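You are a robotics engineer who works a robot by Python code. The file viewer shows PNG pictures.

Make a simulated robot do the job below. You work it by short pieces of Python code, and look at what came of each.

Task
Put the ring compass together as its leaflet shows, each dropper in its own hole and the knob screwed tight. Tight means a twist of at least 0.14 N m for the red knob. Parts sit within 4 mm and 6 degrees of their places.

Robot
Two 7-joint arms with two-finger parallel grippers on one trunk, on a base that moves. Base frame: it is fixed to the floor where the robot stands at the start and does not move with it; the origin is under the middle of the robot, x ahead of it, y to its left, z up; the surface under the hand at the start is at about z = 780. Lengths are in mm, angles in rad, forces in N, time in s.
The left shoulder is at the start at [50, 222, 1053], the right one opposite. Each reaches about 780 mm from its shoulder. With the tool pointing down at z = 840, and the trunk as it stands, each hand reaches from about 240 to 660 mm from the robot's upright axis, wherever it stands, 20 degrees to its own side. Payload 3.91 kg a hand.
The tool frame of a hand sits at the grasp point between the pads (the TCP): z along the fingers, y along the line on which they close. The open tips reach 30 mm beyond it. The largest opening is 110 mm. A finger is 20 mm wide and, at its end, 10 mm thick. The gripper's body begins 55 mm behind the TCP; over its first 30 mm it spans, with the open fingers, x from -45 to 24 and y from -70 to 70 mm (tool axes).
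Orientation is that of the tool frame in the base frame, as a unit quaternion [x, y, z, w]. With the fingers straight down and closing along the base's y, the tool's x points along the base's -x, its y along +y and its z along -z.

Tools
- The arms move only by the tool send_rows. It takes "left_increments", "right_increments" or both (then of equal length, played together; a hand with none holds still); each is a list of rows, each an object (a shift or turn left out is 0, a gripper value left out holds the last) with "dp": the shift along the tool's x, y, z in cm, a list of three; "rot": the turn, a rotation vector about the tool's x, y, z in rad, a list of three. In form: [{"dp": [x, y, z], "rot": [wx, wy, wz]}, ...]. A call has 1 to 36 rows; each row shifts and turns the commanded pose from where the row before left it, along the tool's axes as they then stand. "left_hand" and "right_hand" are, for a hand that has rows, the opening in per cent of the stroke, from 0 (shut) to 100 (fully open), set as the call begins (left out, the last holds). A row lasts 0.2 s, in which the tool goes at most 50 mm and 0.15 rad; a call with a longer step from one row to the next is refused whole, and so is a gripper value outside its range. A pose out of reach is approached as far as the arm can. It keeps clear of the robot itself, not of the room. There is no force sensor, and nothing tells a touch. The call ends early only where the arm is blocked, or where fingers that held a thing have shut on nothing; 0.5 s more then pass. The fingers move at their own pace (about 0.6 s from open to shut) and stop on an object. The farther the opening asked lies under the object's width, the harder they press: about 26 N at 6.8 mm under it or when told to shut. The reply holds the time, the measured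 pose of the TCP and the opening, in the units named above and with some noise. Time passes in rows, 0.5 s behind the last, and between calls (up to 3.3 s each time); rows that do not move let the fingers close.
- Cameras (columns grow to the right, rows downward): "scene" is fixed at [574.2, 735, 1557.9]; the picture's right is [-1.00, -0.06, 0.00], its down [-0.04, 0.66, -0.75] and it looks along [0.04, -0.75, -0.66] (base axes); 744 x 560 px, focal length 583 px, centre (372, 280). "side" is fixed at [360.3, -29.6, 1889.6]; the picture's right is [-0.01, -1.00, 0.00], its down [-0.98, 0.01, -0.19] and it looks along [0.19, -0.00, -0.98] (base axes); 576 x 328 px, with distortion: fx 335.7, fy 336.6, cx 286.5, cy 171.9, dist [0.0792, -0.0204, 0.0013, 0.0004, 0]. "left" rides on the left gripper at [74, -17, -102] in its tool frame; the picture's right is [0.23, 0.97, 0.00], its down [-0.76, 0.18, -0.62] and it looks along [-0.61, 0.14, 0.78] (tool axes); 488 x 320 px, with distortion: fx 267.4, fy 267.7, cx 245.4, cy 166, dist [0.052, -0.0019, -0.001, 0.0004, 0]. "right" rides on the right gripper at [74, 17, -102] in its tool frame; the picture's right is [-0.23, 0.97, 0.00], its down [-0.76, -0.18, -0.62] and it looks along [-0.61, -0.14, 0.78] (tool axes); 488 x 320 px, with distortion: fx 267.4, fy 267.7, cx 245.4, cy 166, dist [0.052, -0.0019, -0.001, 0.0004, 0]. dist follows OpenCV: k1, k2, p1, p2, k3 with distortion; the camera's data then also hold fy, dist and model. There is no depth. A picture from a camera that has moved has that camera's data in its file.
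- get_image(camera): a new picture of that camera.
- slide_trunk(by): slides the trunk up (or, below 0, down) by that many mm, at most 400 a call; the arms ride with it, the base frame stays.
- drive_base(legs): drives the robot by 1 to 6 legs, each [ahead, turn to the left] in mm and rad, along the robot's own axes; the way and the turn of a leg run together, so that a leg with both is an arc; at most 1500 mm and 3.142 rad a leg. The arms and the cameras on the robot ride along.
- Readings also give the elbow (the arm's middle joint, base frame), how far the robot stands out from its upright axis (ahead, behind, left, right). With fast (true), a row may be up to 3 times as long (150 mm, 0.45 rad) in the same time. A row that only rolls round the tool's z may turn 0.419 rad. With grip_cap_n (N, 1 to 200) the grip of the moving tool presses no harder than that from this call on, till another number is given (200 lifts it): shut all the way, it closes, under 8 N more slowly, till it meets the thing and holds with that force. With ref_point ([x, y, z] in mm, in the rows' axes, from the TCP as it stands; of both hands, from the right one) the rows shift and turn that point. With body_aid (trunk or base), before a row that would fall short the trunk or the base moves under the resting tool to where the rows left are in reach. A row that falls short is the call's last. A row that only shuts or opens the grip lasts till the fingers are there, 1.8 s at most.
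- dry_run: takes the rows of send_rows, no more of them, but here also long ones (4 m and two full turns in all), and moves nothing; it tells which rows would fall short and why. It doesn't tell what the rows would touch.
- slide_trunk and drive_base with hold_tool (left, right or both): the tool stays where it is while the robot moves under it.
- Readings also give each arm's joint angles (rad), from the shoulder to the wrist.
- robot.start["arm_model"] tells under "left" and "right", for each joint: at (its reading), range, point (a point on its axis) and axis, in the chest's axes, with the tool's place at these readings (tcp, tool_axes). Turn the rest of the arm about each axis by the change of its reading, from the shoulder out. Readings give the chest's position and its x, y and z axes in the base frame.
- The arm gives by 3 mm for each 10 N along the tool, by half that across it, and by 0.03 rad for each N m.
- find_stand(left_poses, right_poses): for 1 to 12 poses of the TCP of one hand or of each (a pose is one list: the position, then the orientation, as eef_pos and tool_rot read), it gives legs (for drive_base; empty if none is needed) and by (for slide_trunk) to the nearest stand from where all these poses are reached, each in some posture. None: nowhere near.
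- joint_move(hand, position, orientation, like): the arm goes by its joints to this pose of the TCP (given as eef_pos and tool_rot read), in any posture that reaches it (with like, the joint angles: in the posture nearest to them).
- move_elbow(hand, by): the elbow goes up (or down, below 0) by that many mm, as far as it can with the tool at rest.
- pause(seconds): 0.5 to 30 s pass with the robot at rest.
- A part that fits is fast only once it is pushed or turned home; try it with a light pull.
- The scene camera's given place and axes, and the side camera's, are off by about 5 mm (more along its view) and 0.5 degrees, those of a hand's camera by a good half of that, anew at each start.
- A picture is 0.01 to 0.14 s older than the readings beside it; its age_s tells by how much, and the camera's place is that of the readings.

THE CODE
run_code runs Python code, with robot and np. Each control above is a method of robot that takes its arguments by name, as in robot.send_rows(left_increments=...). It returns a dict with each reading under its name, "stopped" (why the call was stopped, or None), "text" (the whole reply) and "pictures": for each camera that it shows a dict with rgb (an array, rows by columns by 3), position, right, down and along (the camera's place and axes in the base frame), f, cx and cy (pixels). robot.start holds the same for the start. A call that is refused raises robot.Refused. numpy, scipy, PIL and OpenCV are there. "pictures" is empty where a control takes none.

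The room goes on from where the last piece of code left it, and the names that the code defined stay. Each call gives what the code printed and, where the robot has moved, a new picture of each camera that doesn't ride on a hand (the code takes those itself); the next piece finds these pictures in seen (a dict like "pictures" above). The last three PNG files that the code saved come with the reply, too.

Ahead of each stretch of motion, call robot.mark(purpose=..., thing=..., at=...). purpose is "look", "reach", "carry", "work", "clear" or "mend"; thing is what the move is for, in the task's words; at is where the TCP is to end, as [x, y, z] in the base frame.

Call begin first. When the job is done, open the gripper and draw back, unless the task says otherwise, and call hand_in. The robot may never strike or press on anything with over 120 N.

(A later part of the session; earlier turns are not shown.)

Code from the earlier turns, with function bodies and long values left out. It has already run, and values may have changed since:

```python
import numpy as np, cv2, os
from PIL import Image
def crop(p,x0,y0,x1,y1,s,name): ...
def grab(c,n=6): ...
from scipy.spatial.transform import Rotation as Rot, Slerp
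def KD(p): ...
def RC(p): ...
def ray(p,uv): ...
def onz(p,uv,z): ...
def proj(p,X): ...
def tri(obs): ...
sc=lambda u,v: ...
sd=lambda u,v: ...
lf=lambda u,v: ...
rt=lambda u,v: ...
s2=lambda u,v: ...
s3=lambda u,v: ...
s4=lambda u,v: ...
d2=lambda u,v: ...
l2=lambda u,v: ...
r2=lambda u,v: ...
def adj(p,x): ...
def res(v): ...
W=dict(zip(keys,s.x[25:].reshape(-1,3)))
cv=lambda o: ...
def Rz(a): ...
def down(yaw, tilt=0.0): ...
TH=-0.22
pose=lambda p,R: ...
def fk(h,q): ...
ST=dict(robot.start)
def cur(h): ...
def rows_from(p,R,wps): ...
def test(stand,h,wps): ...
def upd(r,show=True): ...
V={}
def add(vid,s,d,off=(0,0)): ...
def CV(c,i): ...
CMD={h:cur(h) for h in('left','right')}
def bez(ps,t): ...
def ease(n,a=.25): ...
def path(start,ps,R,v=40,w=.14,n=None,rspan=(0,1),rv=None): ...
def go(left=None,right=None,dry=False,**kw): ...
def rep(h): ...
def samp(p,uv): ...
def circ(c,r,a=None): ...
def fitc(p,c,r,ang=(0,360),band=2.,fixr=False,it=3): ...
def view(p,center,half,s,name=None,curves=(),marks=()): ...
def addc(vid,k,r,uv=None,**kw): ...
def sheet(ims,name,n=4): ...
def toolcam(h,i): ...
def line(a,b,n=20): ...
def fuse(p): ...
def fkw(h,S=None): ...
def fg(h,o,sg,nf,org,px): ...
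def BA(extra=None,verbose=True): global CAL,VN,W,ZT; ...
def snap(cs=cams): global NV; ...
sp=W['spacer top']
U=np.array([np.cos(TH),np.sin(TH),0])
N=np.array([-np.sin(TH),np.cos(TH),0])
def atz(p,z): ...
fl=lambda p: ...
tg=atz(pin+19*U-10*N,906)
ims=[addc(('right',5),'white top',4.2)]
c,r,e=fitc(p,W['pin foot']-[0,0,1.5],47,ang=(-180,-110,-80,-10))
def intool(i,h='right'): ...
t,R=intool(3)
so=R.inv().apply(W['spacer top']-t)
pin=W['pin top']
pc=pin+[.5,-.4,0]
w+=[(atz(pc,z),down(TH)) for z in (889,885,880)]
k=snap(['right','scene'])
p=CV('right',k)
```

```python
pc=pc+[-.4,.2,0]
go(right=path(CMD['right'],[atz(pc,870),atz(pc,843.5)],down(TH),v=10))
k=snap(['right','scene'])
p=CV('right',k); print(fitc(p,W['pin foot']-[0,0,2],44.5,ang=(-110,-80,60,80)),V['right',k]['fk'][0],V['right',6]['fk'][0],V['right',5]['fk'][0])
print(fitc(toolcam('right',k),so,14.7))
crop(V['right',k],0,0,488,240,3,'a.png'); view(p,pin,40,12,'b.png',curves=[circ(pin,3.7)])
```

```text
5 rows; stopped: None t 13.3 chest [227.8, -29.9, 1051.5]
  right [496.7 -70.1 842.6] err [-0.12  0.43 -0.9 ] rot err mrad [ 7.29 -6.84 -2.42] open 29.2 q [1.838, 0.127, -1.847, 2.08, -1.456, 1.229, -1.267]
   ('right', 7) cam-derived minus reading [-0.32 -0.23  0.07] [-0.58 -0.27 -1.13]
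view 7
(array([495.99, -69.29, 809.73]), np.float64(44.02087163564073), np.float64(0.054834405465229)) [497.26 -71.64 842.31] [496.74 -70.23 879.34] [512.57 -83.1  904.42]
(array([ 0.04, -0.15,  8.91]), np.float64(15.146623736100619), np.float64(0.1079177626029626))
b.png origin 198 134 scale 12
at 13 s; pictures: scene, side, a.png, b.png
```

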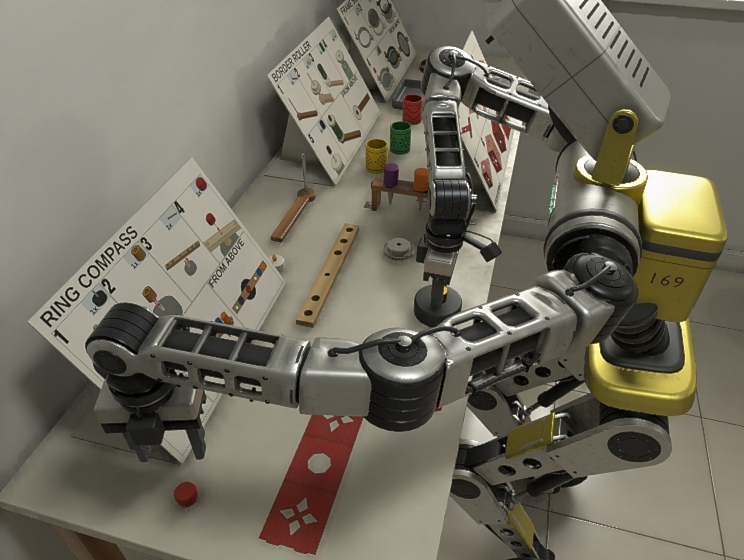

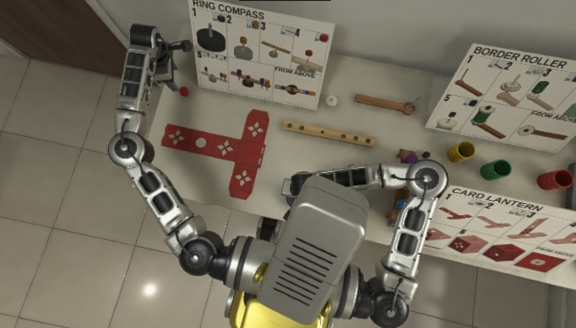

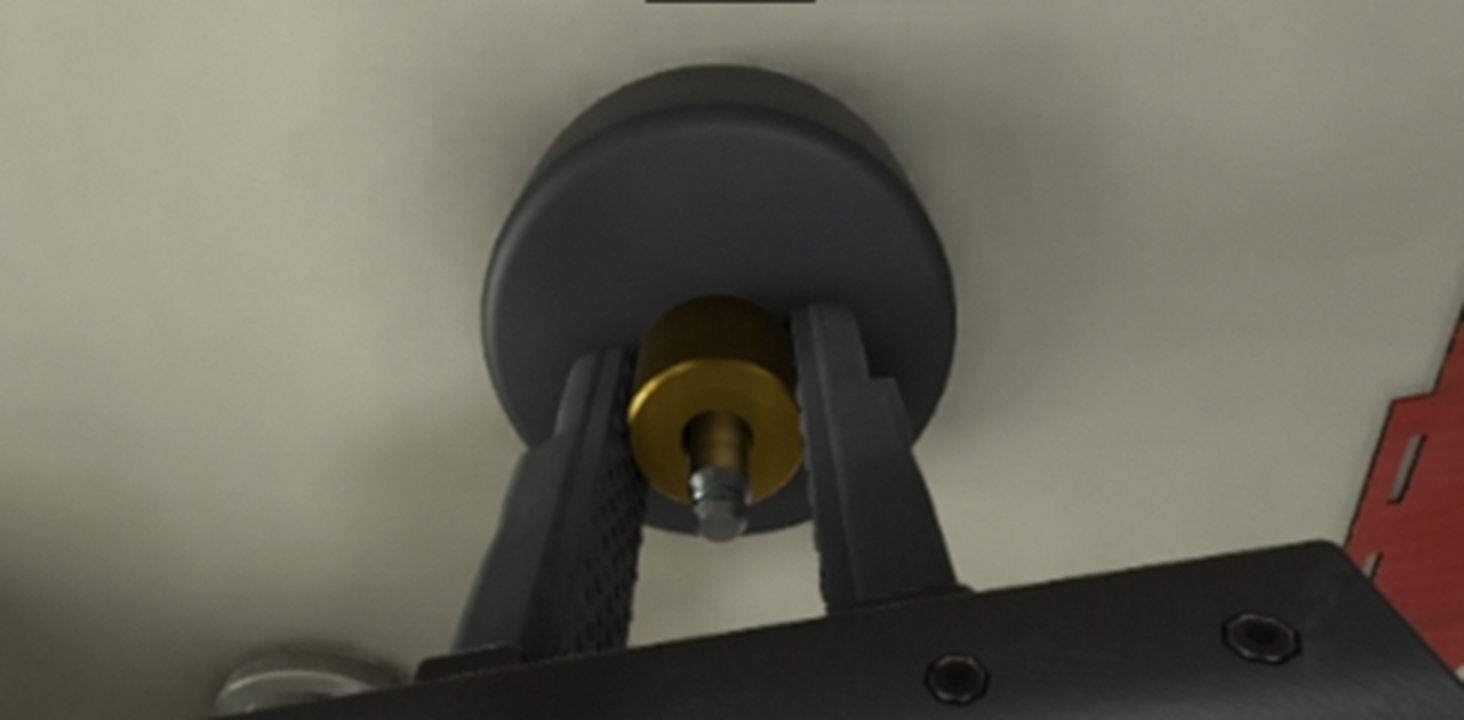

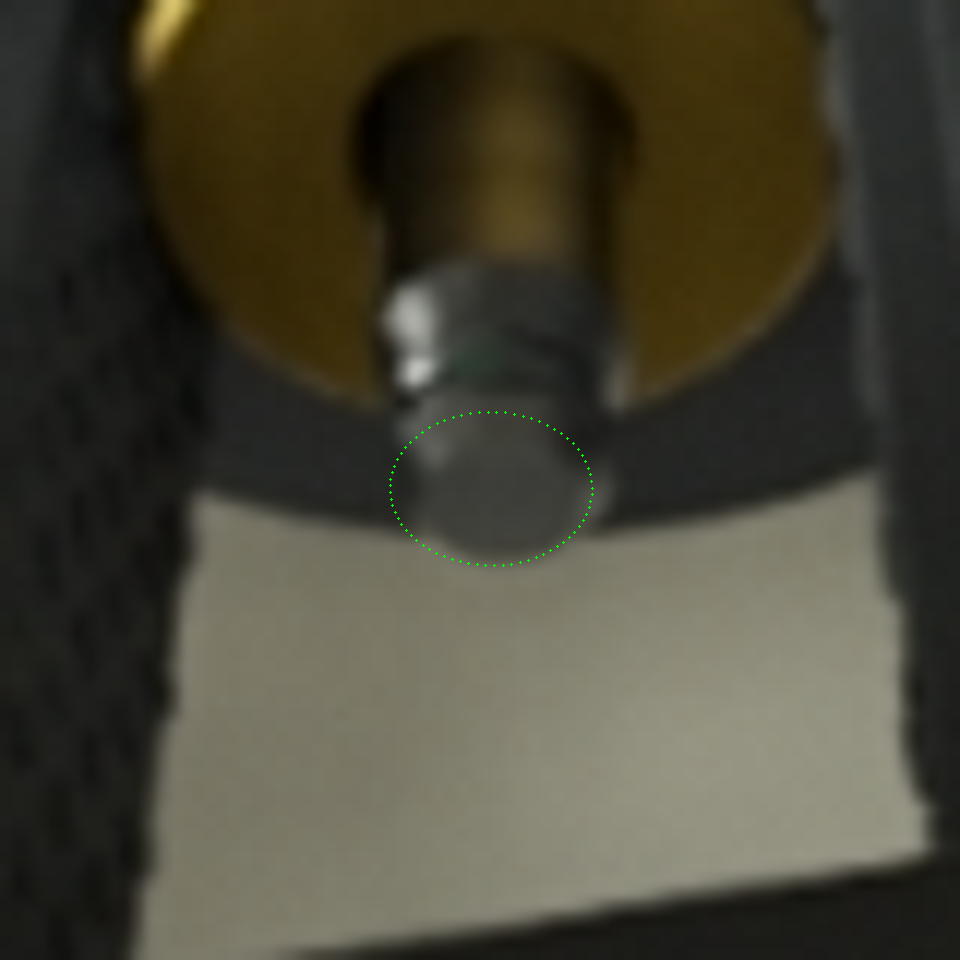

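```python
bd=W['h_s2']-W['h3']; bd[2]=0; bd/=np.linalg.norm(bd); yb=np.arctan2(bd[1],bd[0])-np.pi; print(yb)
g=W['h0']-8*bd
w=[CMD['right']]+path(CMD['right'],[atz(pc,900),atz(pc,950),atz(g,945),atz(g,900),atz(g,862)],down(yb),v=35,w=.145,rspan=(.15,.97))
go(right=w,dry=True)
robot.mark(purpose='clear',thing='brass spacer',at=fl(CMD['right'][0]))
go(right=w[:1],right_hand=52)
robot.mark(purpose='reach',thing='wooden beam',at=fl(atz(g,812)))
go(right=w[1:])
k=snap(['right','scene'])
p=CV('right',k)
crop(V['right',k],0,0,488,240,3,'a.png'); view(p,W['h0'],70,7,'b.png',curves=[circ(W['h0'],6),circ(W['h_s1'],8.5)]); view(CV('scene',k),pin,50,10,'c.png')
```

```text
-1.7742600695535908
19 rows: every row is in reach
1 rows; stopped: None t 13.9 chest [227.7, -30.0, 1051.5]
  right [494.6 -71.8 841.7] err [-2.22 -1.27 -1.8 ] rot err mrad [ 5.96 -0.66 -2.42] open 56.8 q [1.834, 0.129, -1.848, 2.077, -1.449, 1.23, -1.274]
18 rows; stopped: None t 17.8 chest [226.6, -28.3, 1054.2]
  right [ 714.1 -159.7  862.2] err [ 0.41 -1.6   0.2 ] rot err mrad [ 2.81 -0.29  0.89] open 57.4 q [1.792, 0.115, -1.937, 1.222, -1.236, 1.335, -0.592]
   ('right', 8) cam-derived minus reading [-0.42  0.24  0.27] [2.1  0.36 0.96]
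view 8
b.png origin 166 12 scale 7
c.png origin 390 231 scale 10
at 18 s; pictures: scene, side, a.png, b.png, c.png
```

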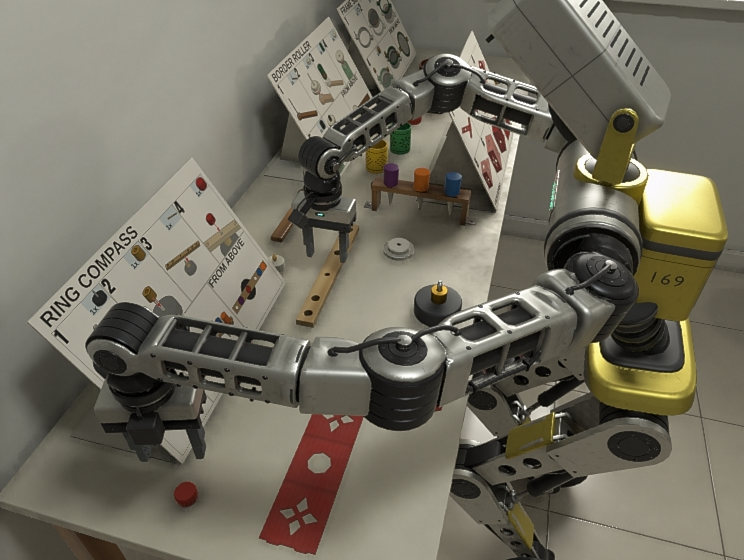

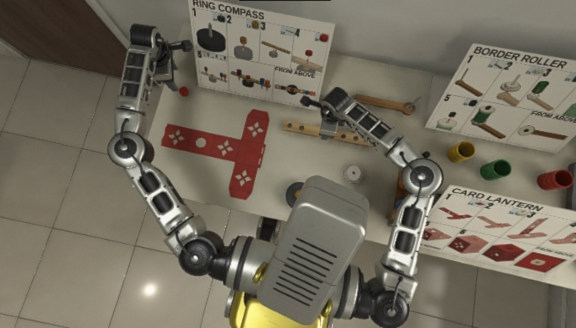

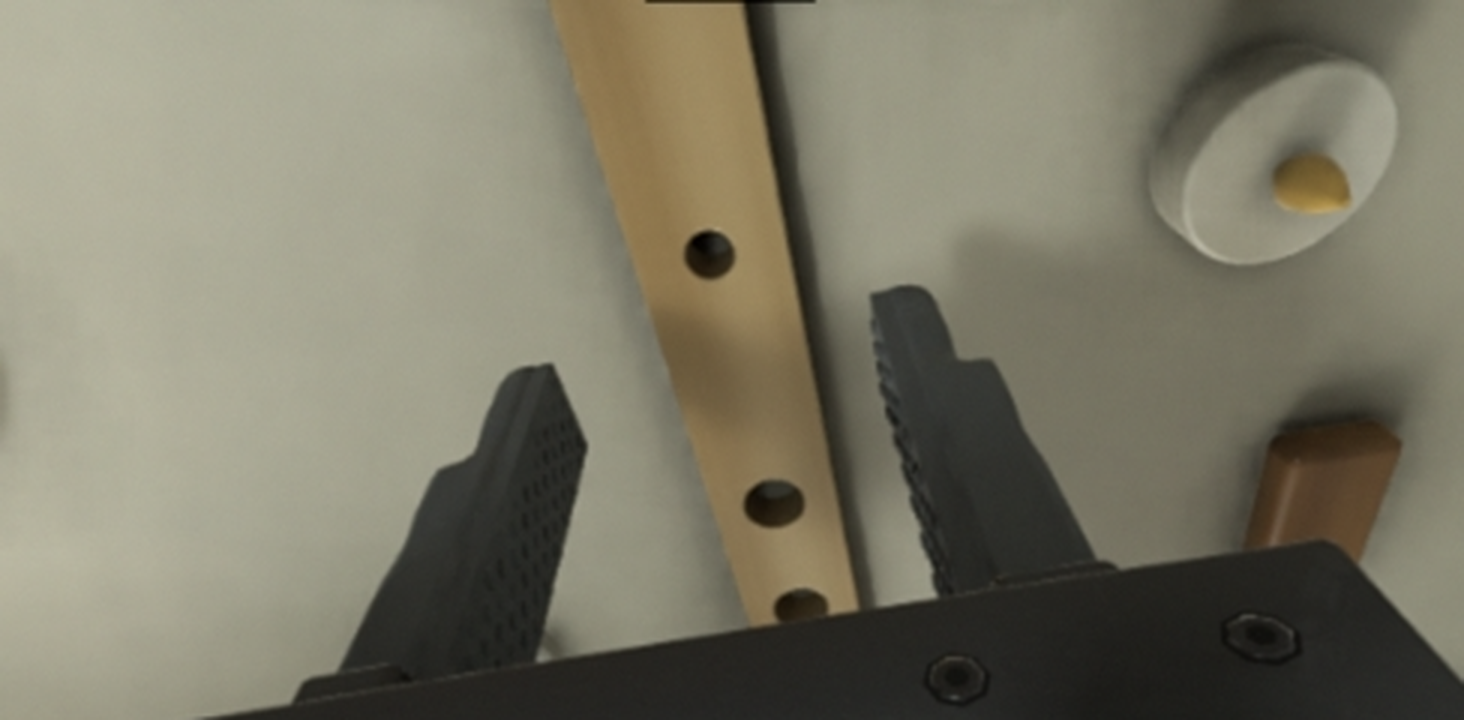

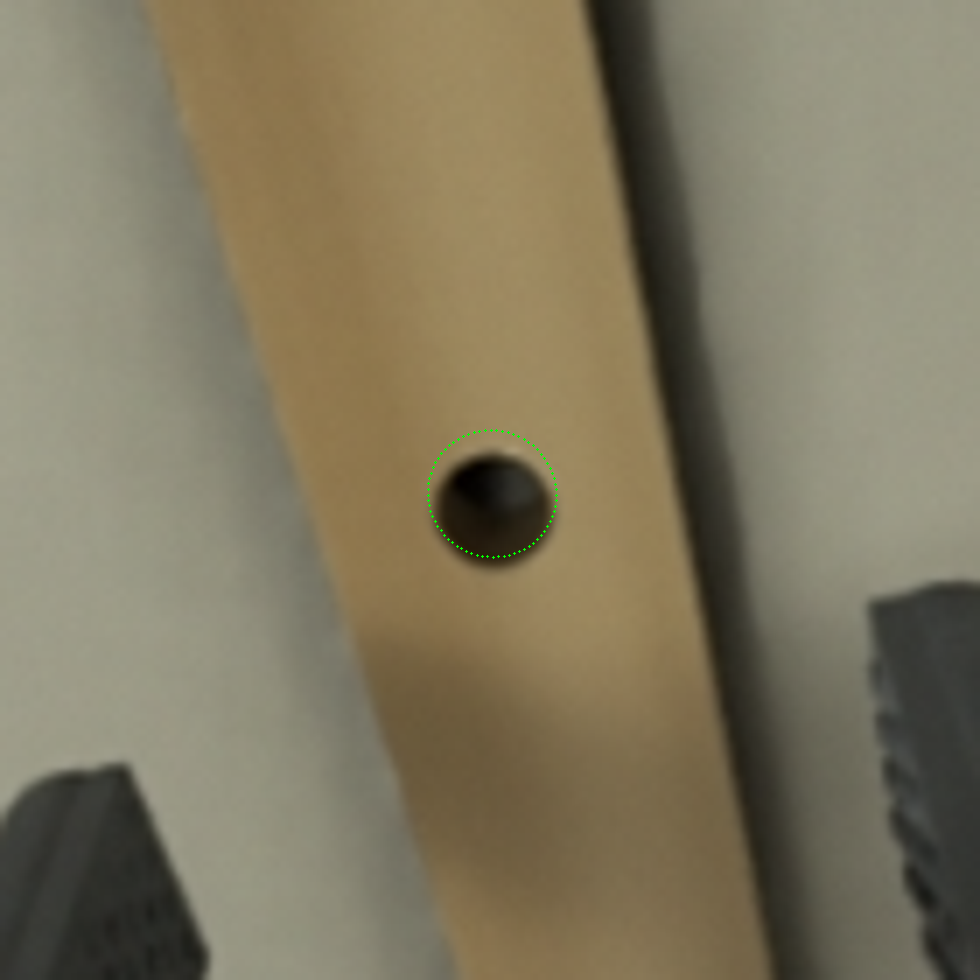

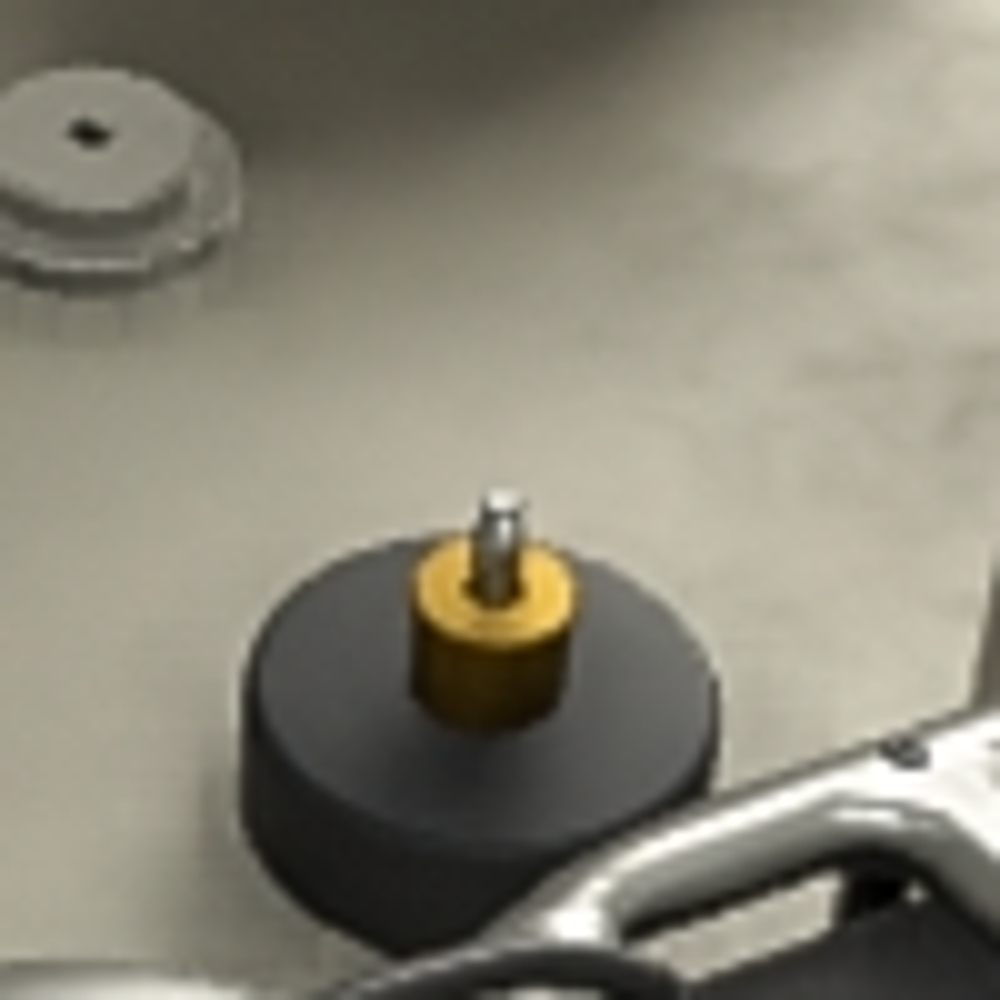

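```python
ims=[addc(('right',8),'h0',5.6,(709.5/3,254.5/3)),addc(('right',8),'h1',8.5,(774/3,504/3)),addc(('right',8),'h2',8.5,(801/3,607/3),ang=(-40,190))]
add(('right',7),12,{'pin top':(503,480)},(198,134)); add(('right',7),3,{'ctab':(1391,401)})
BA()
g=W['h0']-8*bd
go(right=path(CMD['right'],[atz(g+[0,1,0],840),atz(g+[0,1,0],812.5)],down(yb),v=18))
i=snap(['right'])
go(right=[CMD['right']],right_hand=0)
j=snap(['right','scene'])
crop(V['right',i],0,0,488,240,3,'a.png');crop(V['right',j],0,0,488,240,3,'b.png'); view(CV('scene',j),g,50,10,'c.png')
```

```text
('right', 8) h0 [ 714.76 -151.78  793.04] 5.44 0.05
('right', 8) h1 [ 700.11 -222.34  793.04] 8.4 0.09
('right', 8) h2 [ 691.56 -263.41  793.06] 8.29 0.05
cost 52.072933448302265 167 table 779.1877616126977 fing [-0.25  0.73  0.06] 0.45371947573653415
[[-2.72 -2.76  3.02  5.19  0.91  0.05]
 [-0.28 -2.1  -0.24  3.89 -2.07 -5.68]
 [-0.91  1.12 -4.54 -3.87 -1.09  3.55]
 [ 2.48 -0.31 -0.74 -2.12  3.71  4.83]]
  outlier ('right', 0) orange [-0.22  1.23]
pin top [496.51 -70.19 855.75] [0.38 0.33 0.83]
pin foot [496.5  -70.19 812.18] [0.4  0.37 1.02]
spacer top [ 572.68 -155.34  802.85] [0.39 0.29 0.79]
white top [ 572.74 -251.09  797.73] [0.42 0.42 0.79]
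h_s2 [738.14 -39.03 793.48] [0.46 0.44 0.82]
h_s1 [729.61 -80.19 793.48] [0.43 0.4  0.82]
h0 [ 715.05 -150.66  793.49] [0.37 0.36 0.8 ]
h1 [ 700.36 -221.07  793.48] [0.41 0.48 0.82]
h2 [ 691.86 -262.15  793.51] [0.42 0.47 0.81]
h3 [ 683.39 -303.65  793.49] [0.58 0.52 0.82]
purple [ 596.54 -409.7   890.93] [0.65 0.7  1.12]
orange [ 528.04 -394.    890.93] [0.56 0.61 1.13]
blue [ 459.5  -378.65  890.98] [0.48 0.58 1.12]
knob [861.56 326.68 795.1 ] [0.48 0.51 1.05]
4 rows; stopped: None t 19.1 chest [228.0, -29.1, 1052.7]
  right [ 712.8 -157.4  812.5] err [-0.64  0.09  0.  ] rot err mrad [ 5.63 -0.57  0.89] open 57.4 q [1.724, 0.093, -2.005, 1.206, -1.26, 1.239, -0.588]
   ('right', 9) cam-derived minus reading [ 0.83 -1.65  2.14] [-2.13  0.05  2.25]
view 9
1 rows; stopped: None t 20.0 chest [228.0, -29.1, 1052.7]
  right [ 712.8 -157.4  812.4] err [-0.64  0.09 -0.1 ] rot err mrad [ 5.63 -0.57  0.89] open 33.6 q [1.724, 0.093, -2.005, 1.208, -1.262, 1.239, -0.588]
   ('right', 10) cam-derived minus reading [ 0.72 -1.65  2.05] [-2.14  0.18  2.26]
view 10
c.png origin 278 221 scale 10
at 20 s; pictures: scene, side, a.png, b.png, c.png
```

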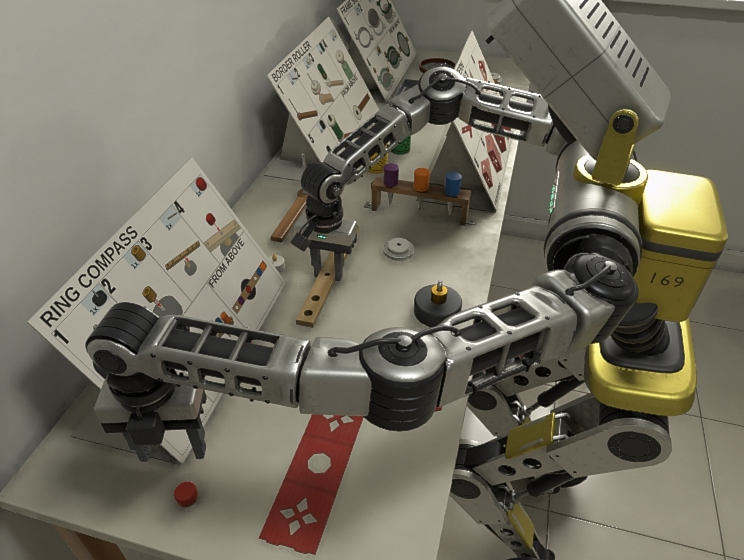

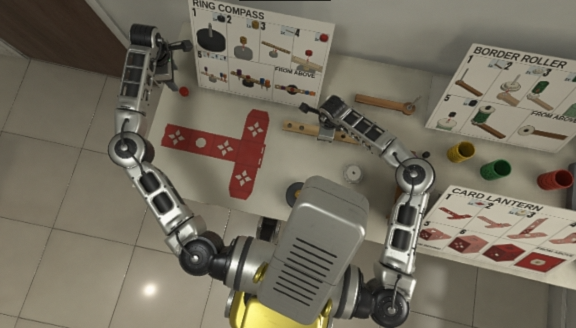

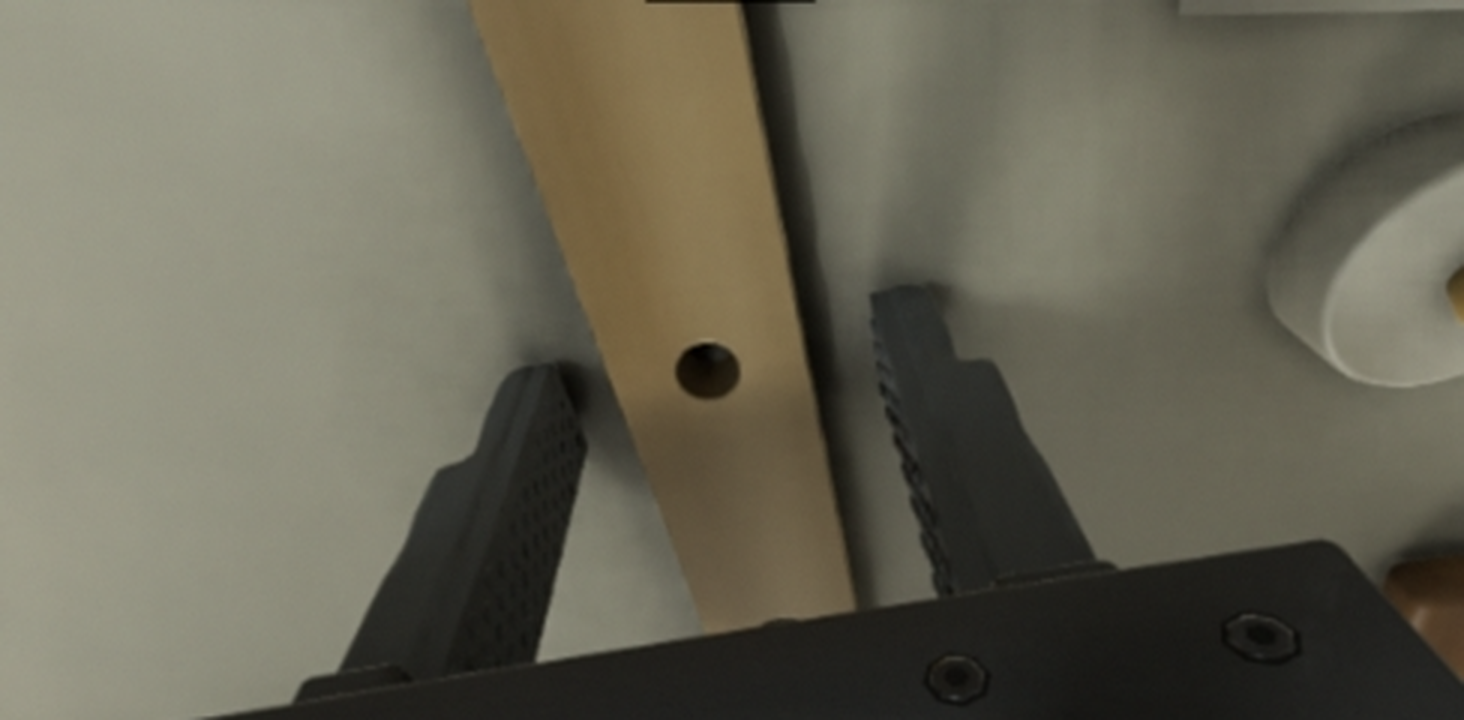

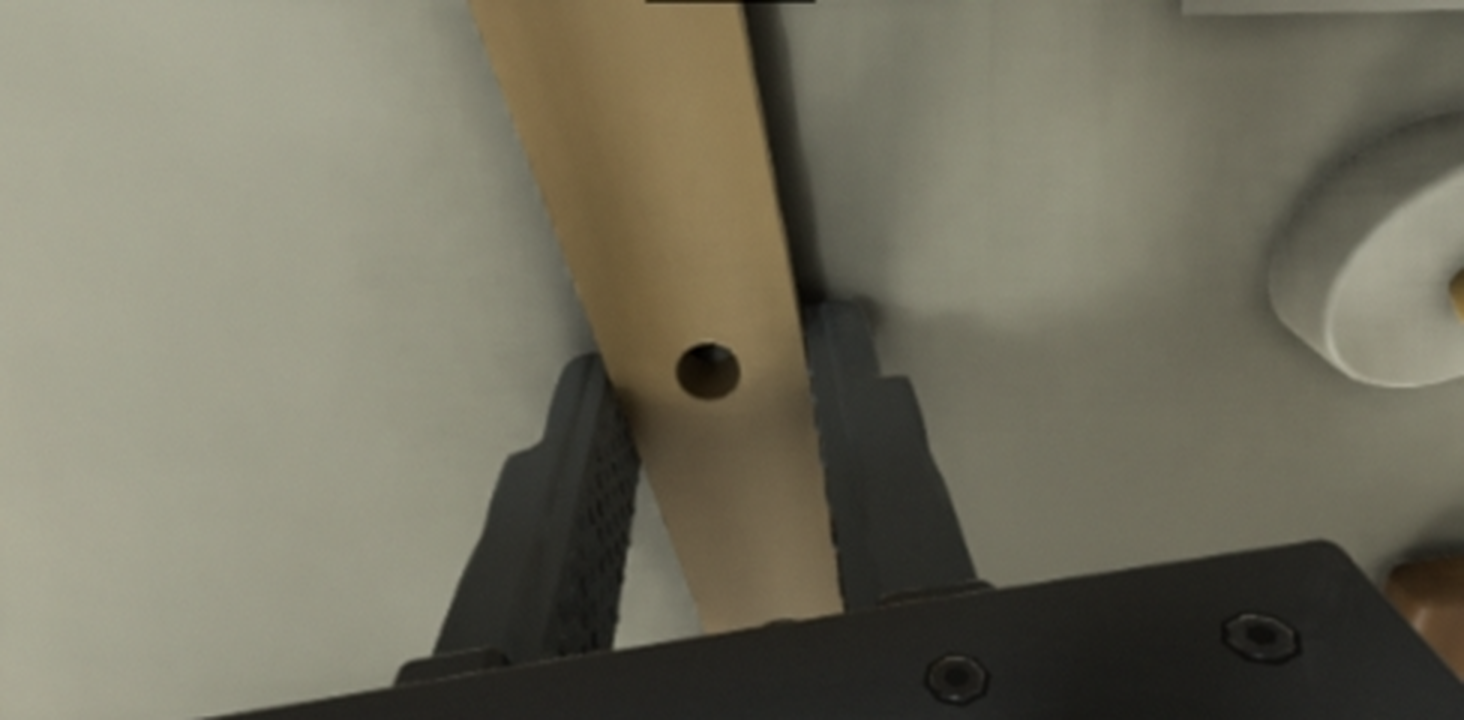

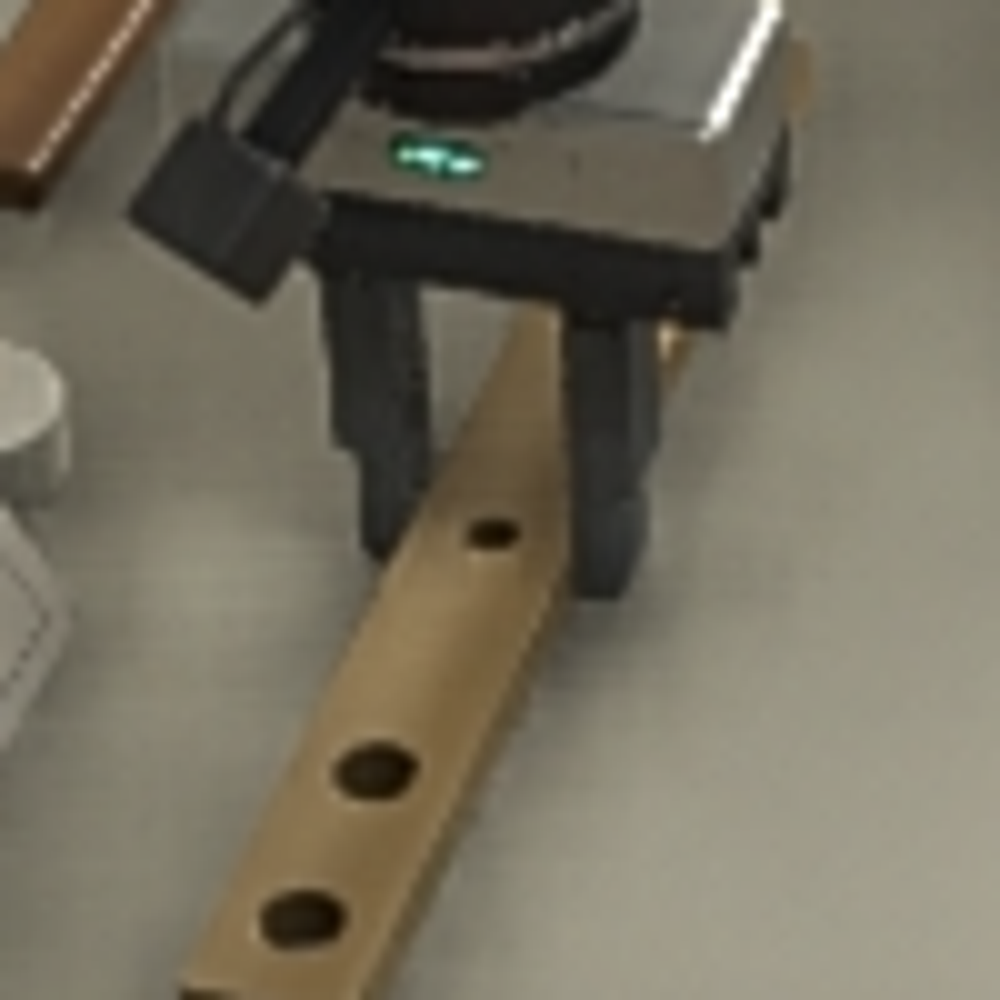

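```python
addc(('right',9),'h0',5.45,(708/3,371/3)); BA(verbose=False)
t,R=intool(9); ho=R.inv().apply(W['h0']-t); print('hole in tool',ho,t,fitc(toolcam('right',10),ho,5.45))
pin=W['pin top']; pb=pin-R.apply(ho); pb=pb+[.4,-.2,0]; print(pb)
robot.mark(purpose='carry',thing='wooden beam',at=fl(atz(pb,868)))
go(right=path(CMD['right'],[atz(g,890),atz(g,930),atz(pb+15*U,945),atz(pb,925),atz(pb,897)],down(yb),v=35))
k=snap(['right','scene'])
p=CV('right',k); t,R=intool(k)
print(t,V['right',k]['fk'][0],fitc(toolcam('right',k),ho,5.45))
c,r,e=fitc(p,atz(pin,809.7),44.3,ang=(-50,-5,170,210),band=3); print(c,r,e,'hole',t+R.apply(ho))
view(p,c,85,6,'a.png',curves=[circ(c,r)]); view(CV('scene',k),pin,50,10,'c.png')
```

```text
('right', 9) h0 [ 714.28 -151.59  793.49] 5.55 0.05
cost 53.419106314404424 169 table 779.4581078520474 fing [-0.23  0.8   0.06] 0.37938020537342254
[[-2.61 -2.61  2.91  5.59  0.96  0.5 ]
 [-0.3  -2.02 -0.35  3.93 -2.02 -5.41]
 [-0.87  1.14 -4.81 -4.03 -1.36  3.62]
 [ 2.49 -0.34 -0.98 -2.47  3.62  4.9 ]]
  outlier ('right', 0) orange [-0.21  1.27]
hole in tool [ 7.13 -0.13 19.32] [ 713.49 -157.86  813.29] (array([ 6.95, -0.11, 19.32]), np.float64(5.541913868877113), np.float64(0.04829369179901022))
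[495.45 -77.48 875.34]
12 rows; stopped: None t 22.9 chest [227.8, -28.2, 1052.9]
  right [494.7 -76.5 896.7] err [-0.75  0.98 -0.3 ] rot err mrad [ 5.63 -0.57  0.89] open 33.6 q [2.086, 0.145, -1.866, 2.089, -1.201, 1.152, 0.173]
   ('right', 11) cam-derived minus reading [ 0.65 -2.7  -0.06] [-2.16 -0.07  0.82]
view 11
[495.02 -77.85 896.67] [496.36 -76.63 895.09] (array([ 6.97, -0.07, 19.32]), np.float64(5.5482850652842215), np.float64(0.04727047672076434))
[496.33 -70.65 809.7 ] 44.61825222400464 0.04963397091667332 hole [496.34 -70.76 877.38]
a.png origin 153 -8 scale 6
c.png origin 390 231 scale 10
at 23 s; pictures: scene, side, a.png, c.png
```

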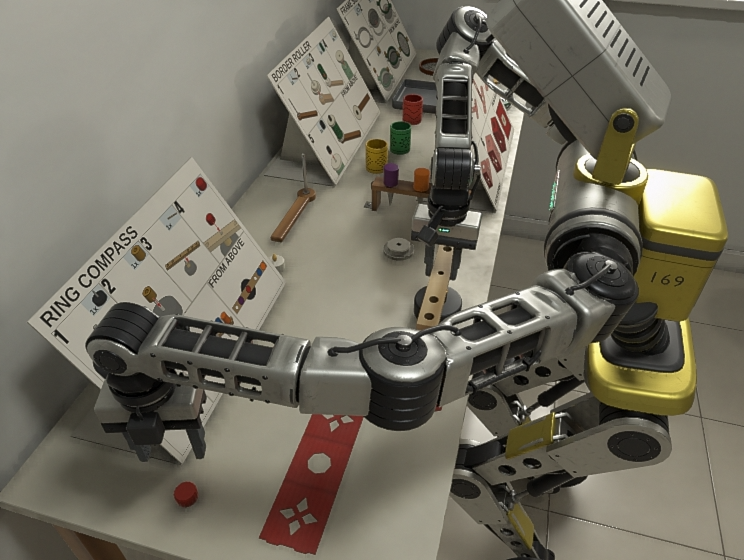

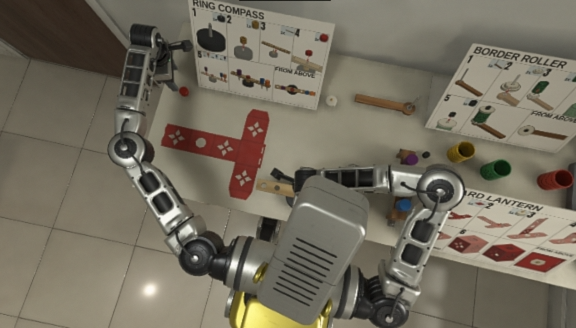

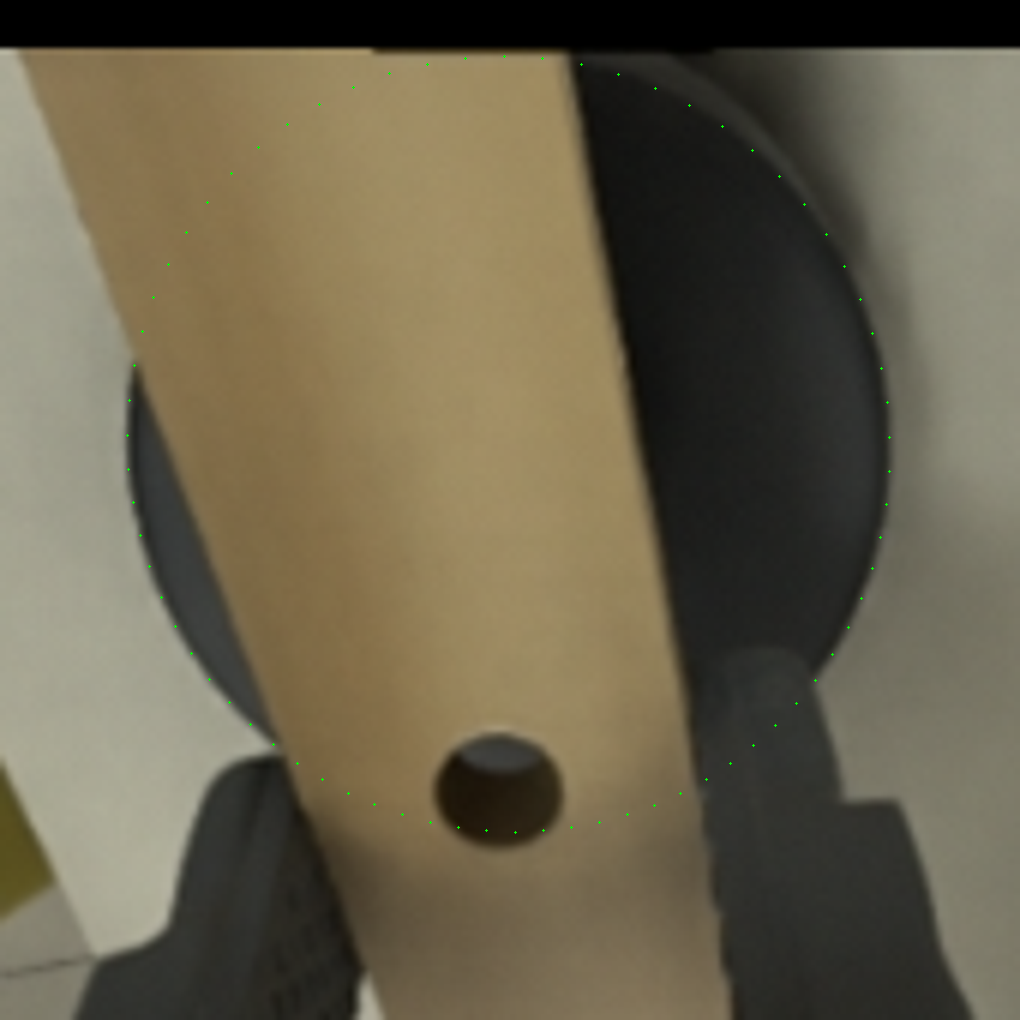

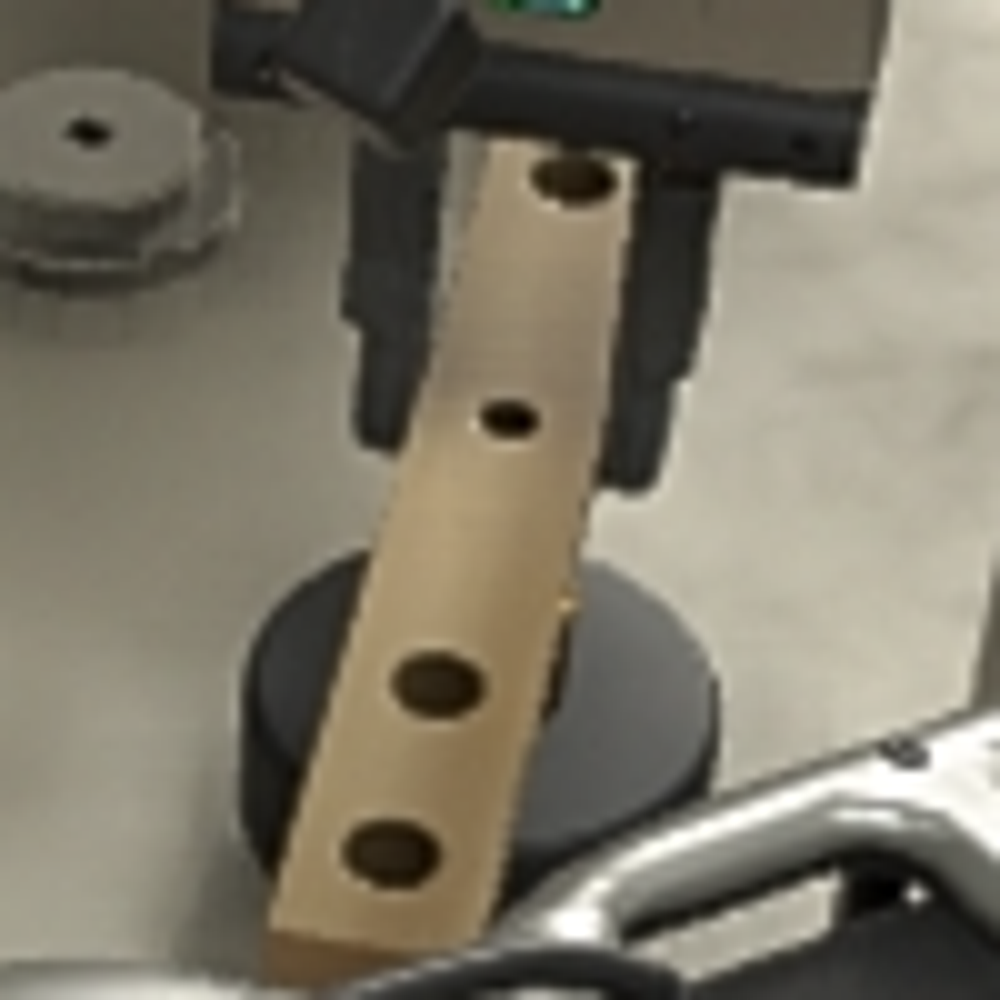

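```python
pb=pb+[0,.4,0]
go(right=[(atz(pb,z),down(yb)) for z in (894,890,886,882,879)])
k=snap(['right']); t,R=intool(k); hf=fitc(toolcam('right',k),ho,5.45); print(t,hf)
view(CV('right',k),pin,45,10,'a.png')
if t[2]<881.2 and np.linalg.norm(hf[0]-ho)<.7:
    go(right=[(atz(pb,z),down(yb)) for z in (875,870.5,868)])
    k=snap(['right','scene']); t,R=intool(k); print(t,fitc(toolcam('right',k),ho,5.45))
    view(CV('right',k),pin,45,10,'b.png',curves=[circ(pin,3.7)]); view(CV('scene',k),pin,70,7,'c.png')
```

```text
5 rows; stopped: None t 24.3 chest [227.9, -28.2, 1052.9]
  right [494.4 -78.3 878.4] err [-1.05 -1.22 -0.6 ] rot err mrad [ 5.63 -0.57  0.89] open 33.6 q [2.058, 0.129, -1.902, 2.096, -1.25, 1.119, 0.195]
   ('right', 12) cam-derived minus reading [-0.71 -0.13  1.14] [-1.41  1.48  0.89]
view 12
[494.05 -78.36 878.97] (array([ 7.  , -0.06, 19.32]), np.float64(5.5160072662819), np.float64(0.046801585156769576))
a.png origin 192 73 scale 10
3 rows; stopped: None t 25.0 chest [227.7, -28.4, 1053.0]
  right [494.2 -76.2 869.1] err [-1.25  0.88  1.1 ] rot err mrad [ 2.81 -0.29  0.89] open 33.6 q [2.04, 0.113, -1.922, 2.093, -1.274, 1.103, 0.206]
   ('right', 13) cam-derived minus reading [ 1.24 -1.36  1.35] [-0.38  0.73  2.39]
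view 13
[494.82 -76.88 869.77] (array([ 6.82, -0.08, 19.32]), np.float64(5.71421192425059), np.float64(0.08922734210657701))
b.png origin 191 84 scale 10
c.png origin 370 211 scale 7
at 25 s; pictures: scene, side, a.png, b.png, c.png
```

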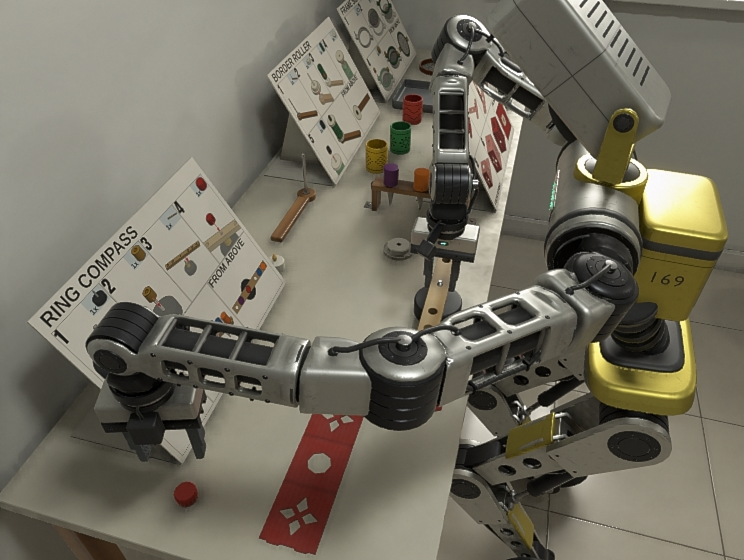

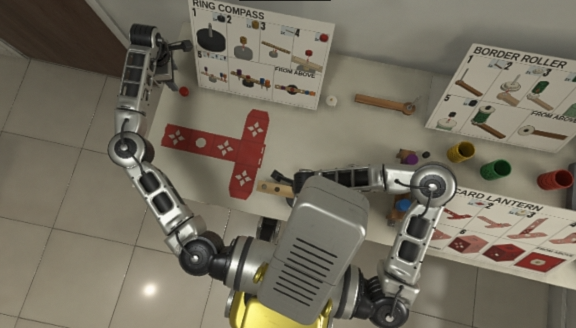

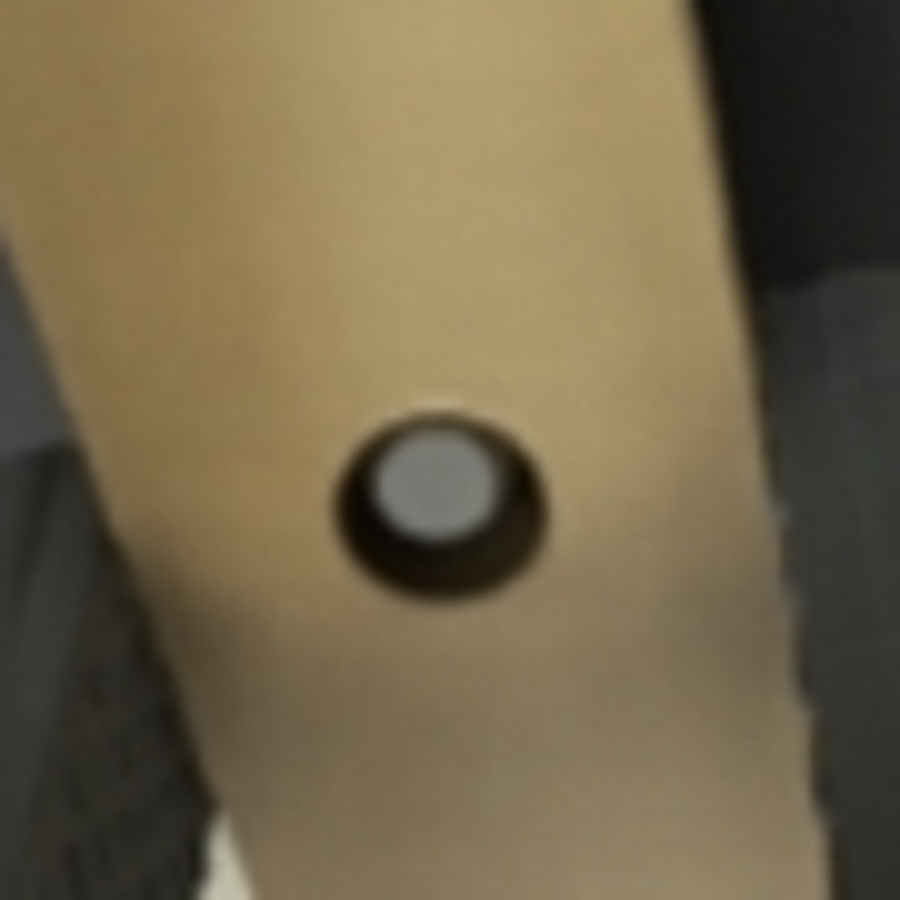

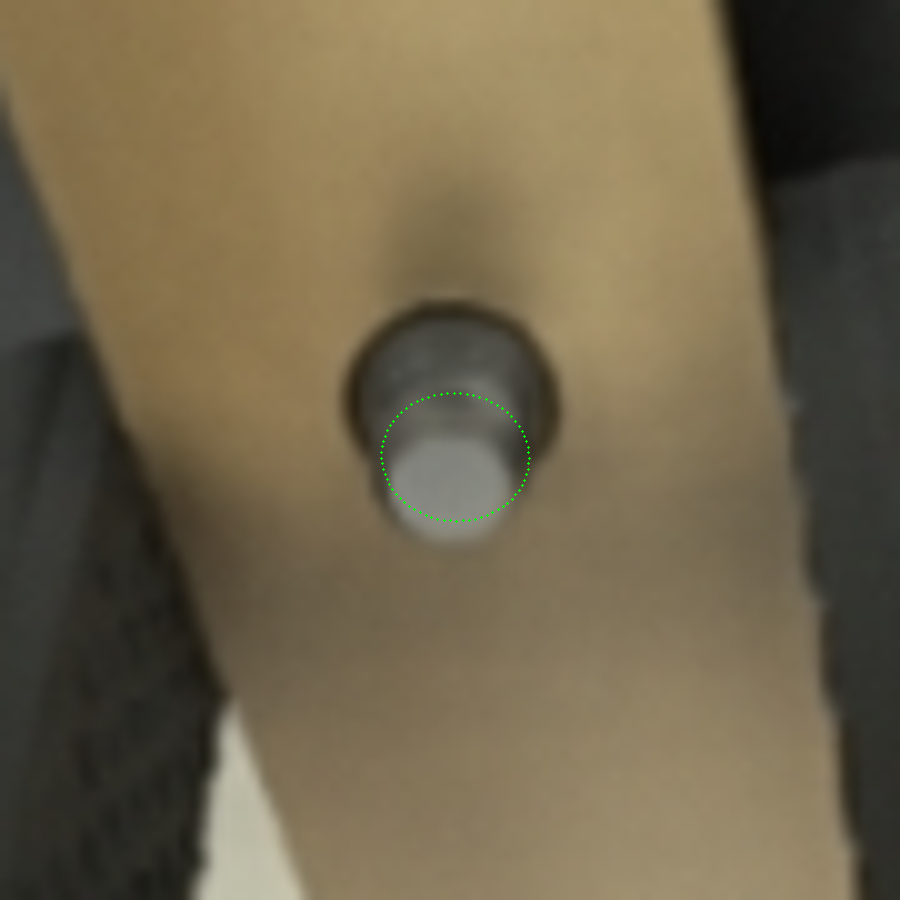

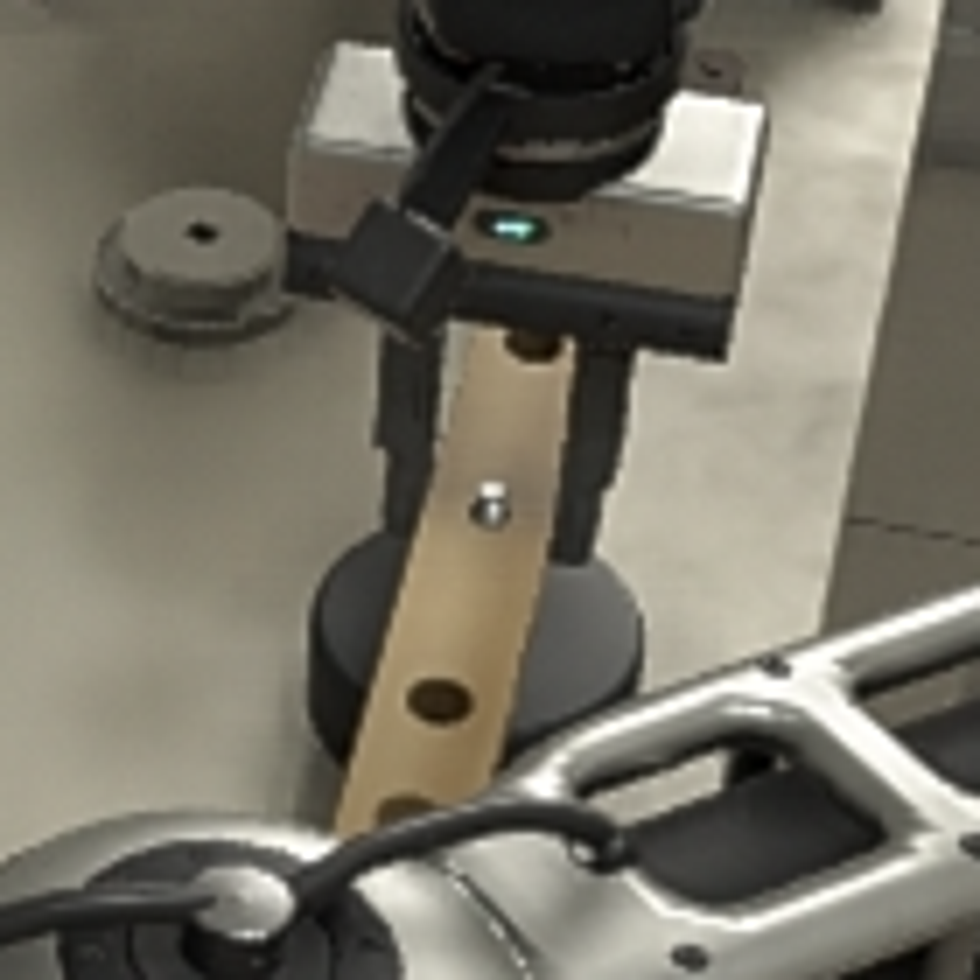

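```python
un=lambda p:np.array([np.dot(p,U),np.dot(p,N),p[2]])
A=np.array(ST['chest axes']).T; c0=np.array(ST['chest position'])
print('elbow now',un(np.array(ST['right_elbow'])))
for q in ([1.826,0.389,-1.813,1.944,-1.403,1.347,-1.658],[1.728,0.365,-1.916,1.92,-1.532,1.246,-1.642],[1.724,0.093,-2.005,1.206,-1.26,1.239,-0.588],[1.838,0.127,-1.847,2.08,-1.456,1.229,-1.267]):
    ps=fk('right',q)[2]@A.T+c0; print(un(ps[1]),un(ps[3]),un(ps[5]))
cv2_=lambda o:(CV(*o[0]['id']),o[1])
LT=tri([cv2_(s3(102,235)),cv2_(d2(1003,221))])[0]; LB=onz(*cv2_(rt(305,150)),781); print(un(LT),un(LB),[un(W[k]) for k in('blue','orange','purple')])
for nm,o in(('purple',sc(652,380)),('blue',sc(948,430))):
    p,uv=cv2_(o); zs=np.arange(775,860,.5); print(nm,'tip z',zs[np.argmin([np.linalg.norm(proj(p,atz(W[nm],z))[0]-uv) for z in zs])])
view(CV('scene',0),W['orange']-[0,0,50],60,9,'a.png',curves=[np.vstack([circ(W[k],17.2) for k in('blue','orange','purple')]),np.vstack([circ(atz(W[k],849),17.2) for k in('blue','orange','purple')])])
Image.fromarray(np.hstack([V['scene',1]['rgb'][20:240,420:540],V['scene',10]['rgb'][20:240,420:540],V['scene',13]['rgb'][20:240,420:540]])).resize((1440,880),Image.LANCZOS).save('b.png')
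```

```text
elbow now [ 541.45 -222.71 1180.8 ]
[ 272.25 -201.52 1052.96] [ 544.3  -304.08 1119.76] [ 589.5   -24.97 1061.26]
[ 272.25 -201.52 1052.96] [ 551.96 -298.02 1090.92] [ 592.63  -26.64 1001.12]
[ 272.25 -201.52 1052.96] [ 567.69 -219.34 1090.22] [ 731.98    1.56 1003.15]
[ 272.25 -201.52 1052.96] [ 560.16 -228.18 1126.38] [ 499.38   38.49 1033.86]
[ 578.31 -322.99 1040.5 ] [ 429.89 -321.06  781.  ] [array([ 530.86, -269.14,  891.51]), array([ 601.03, -269.18,  891.45]), array([ 671.27, -269.56,  891.46])]
purple tip z 788.0
blue tip z 786.5
a.png origin 360 130 scale 9
at 25 s; pictures: a.png, b.png
```

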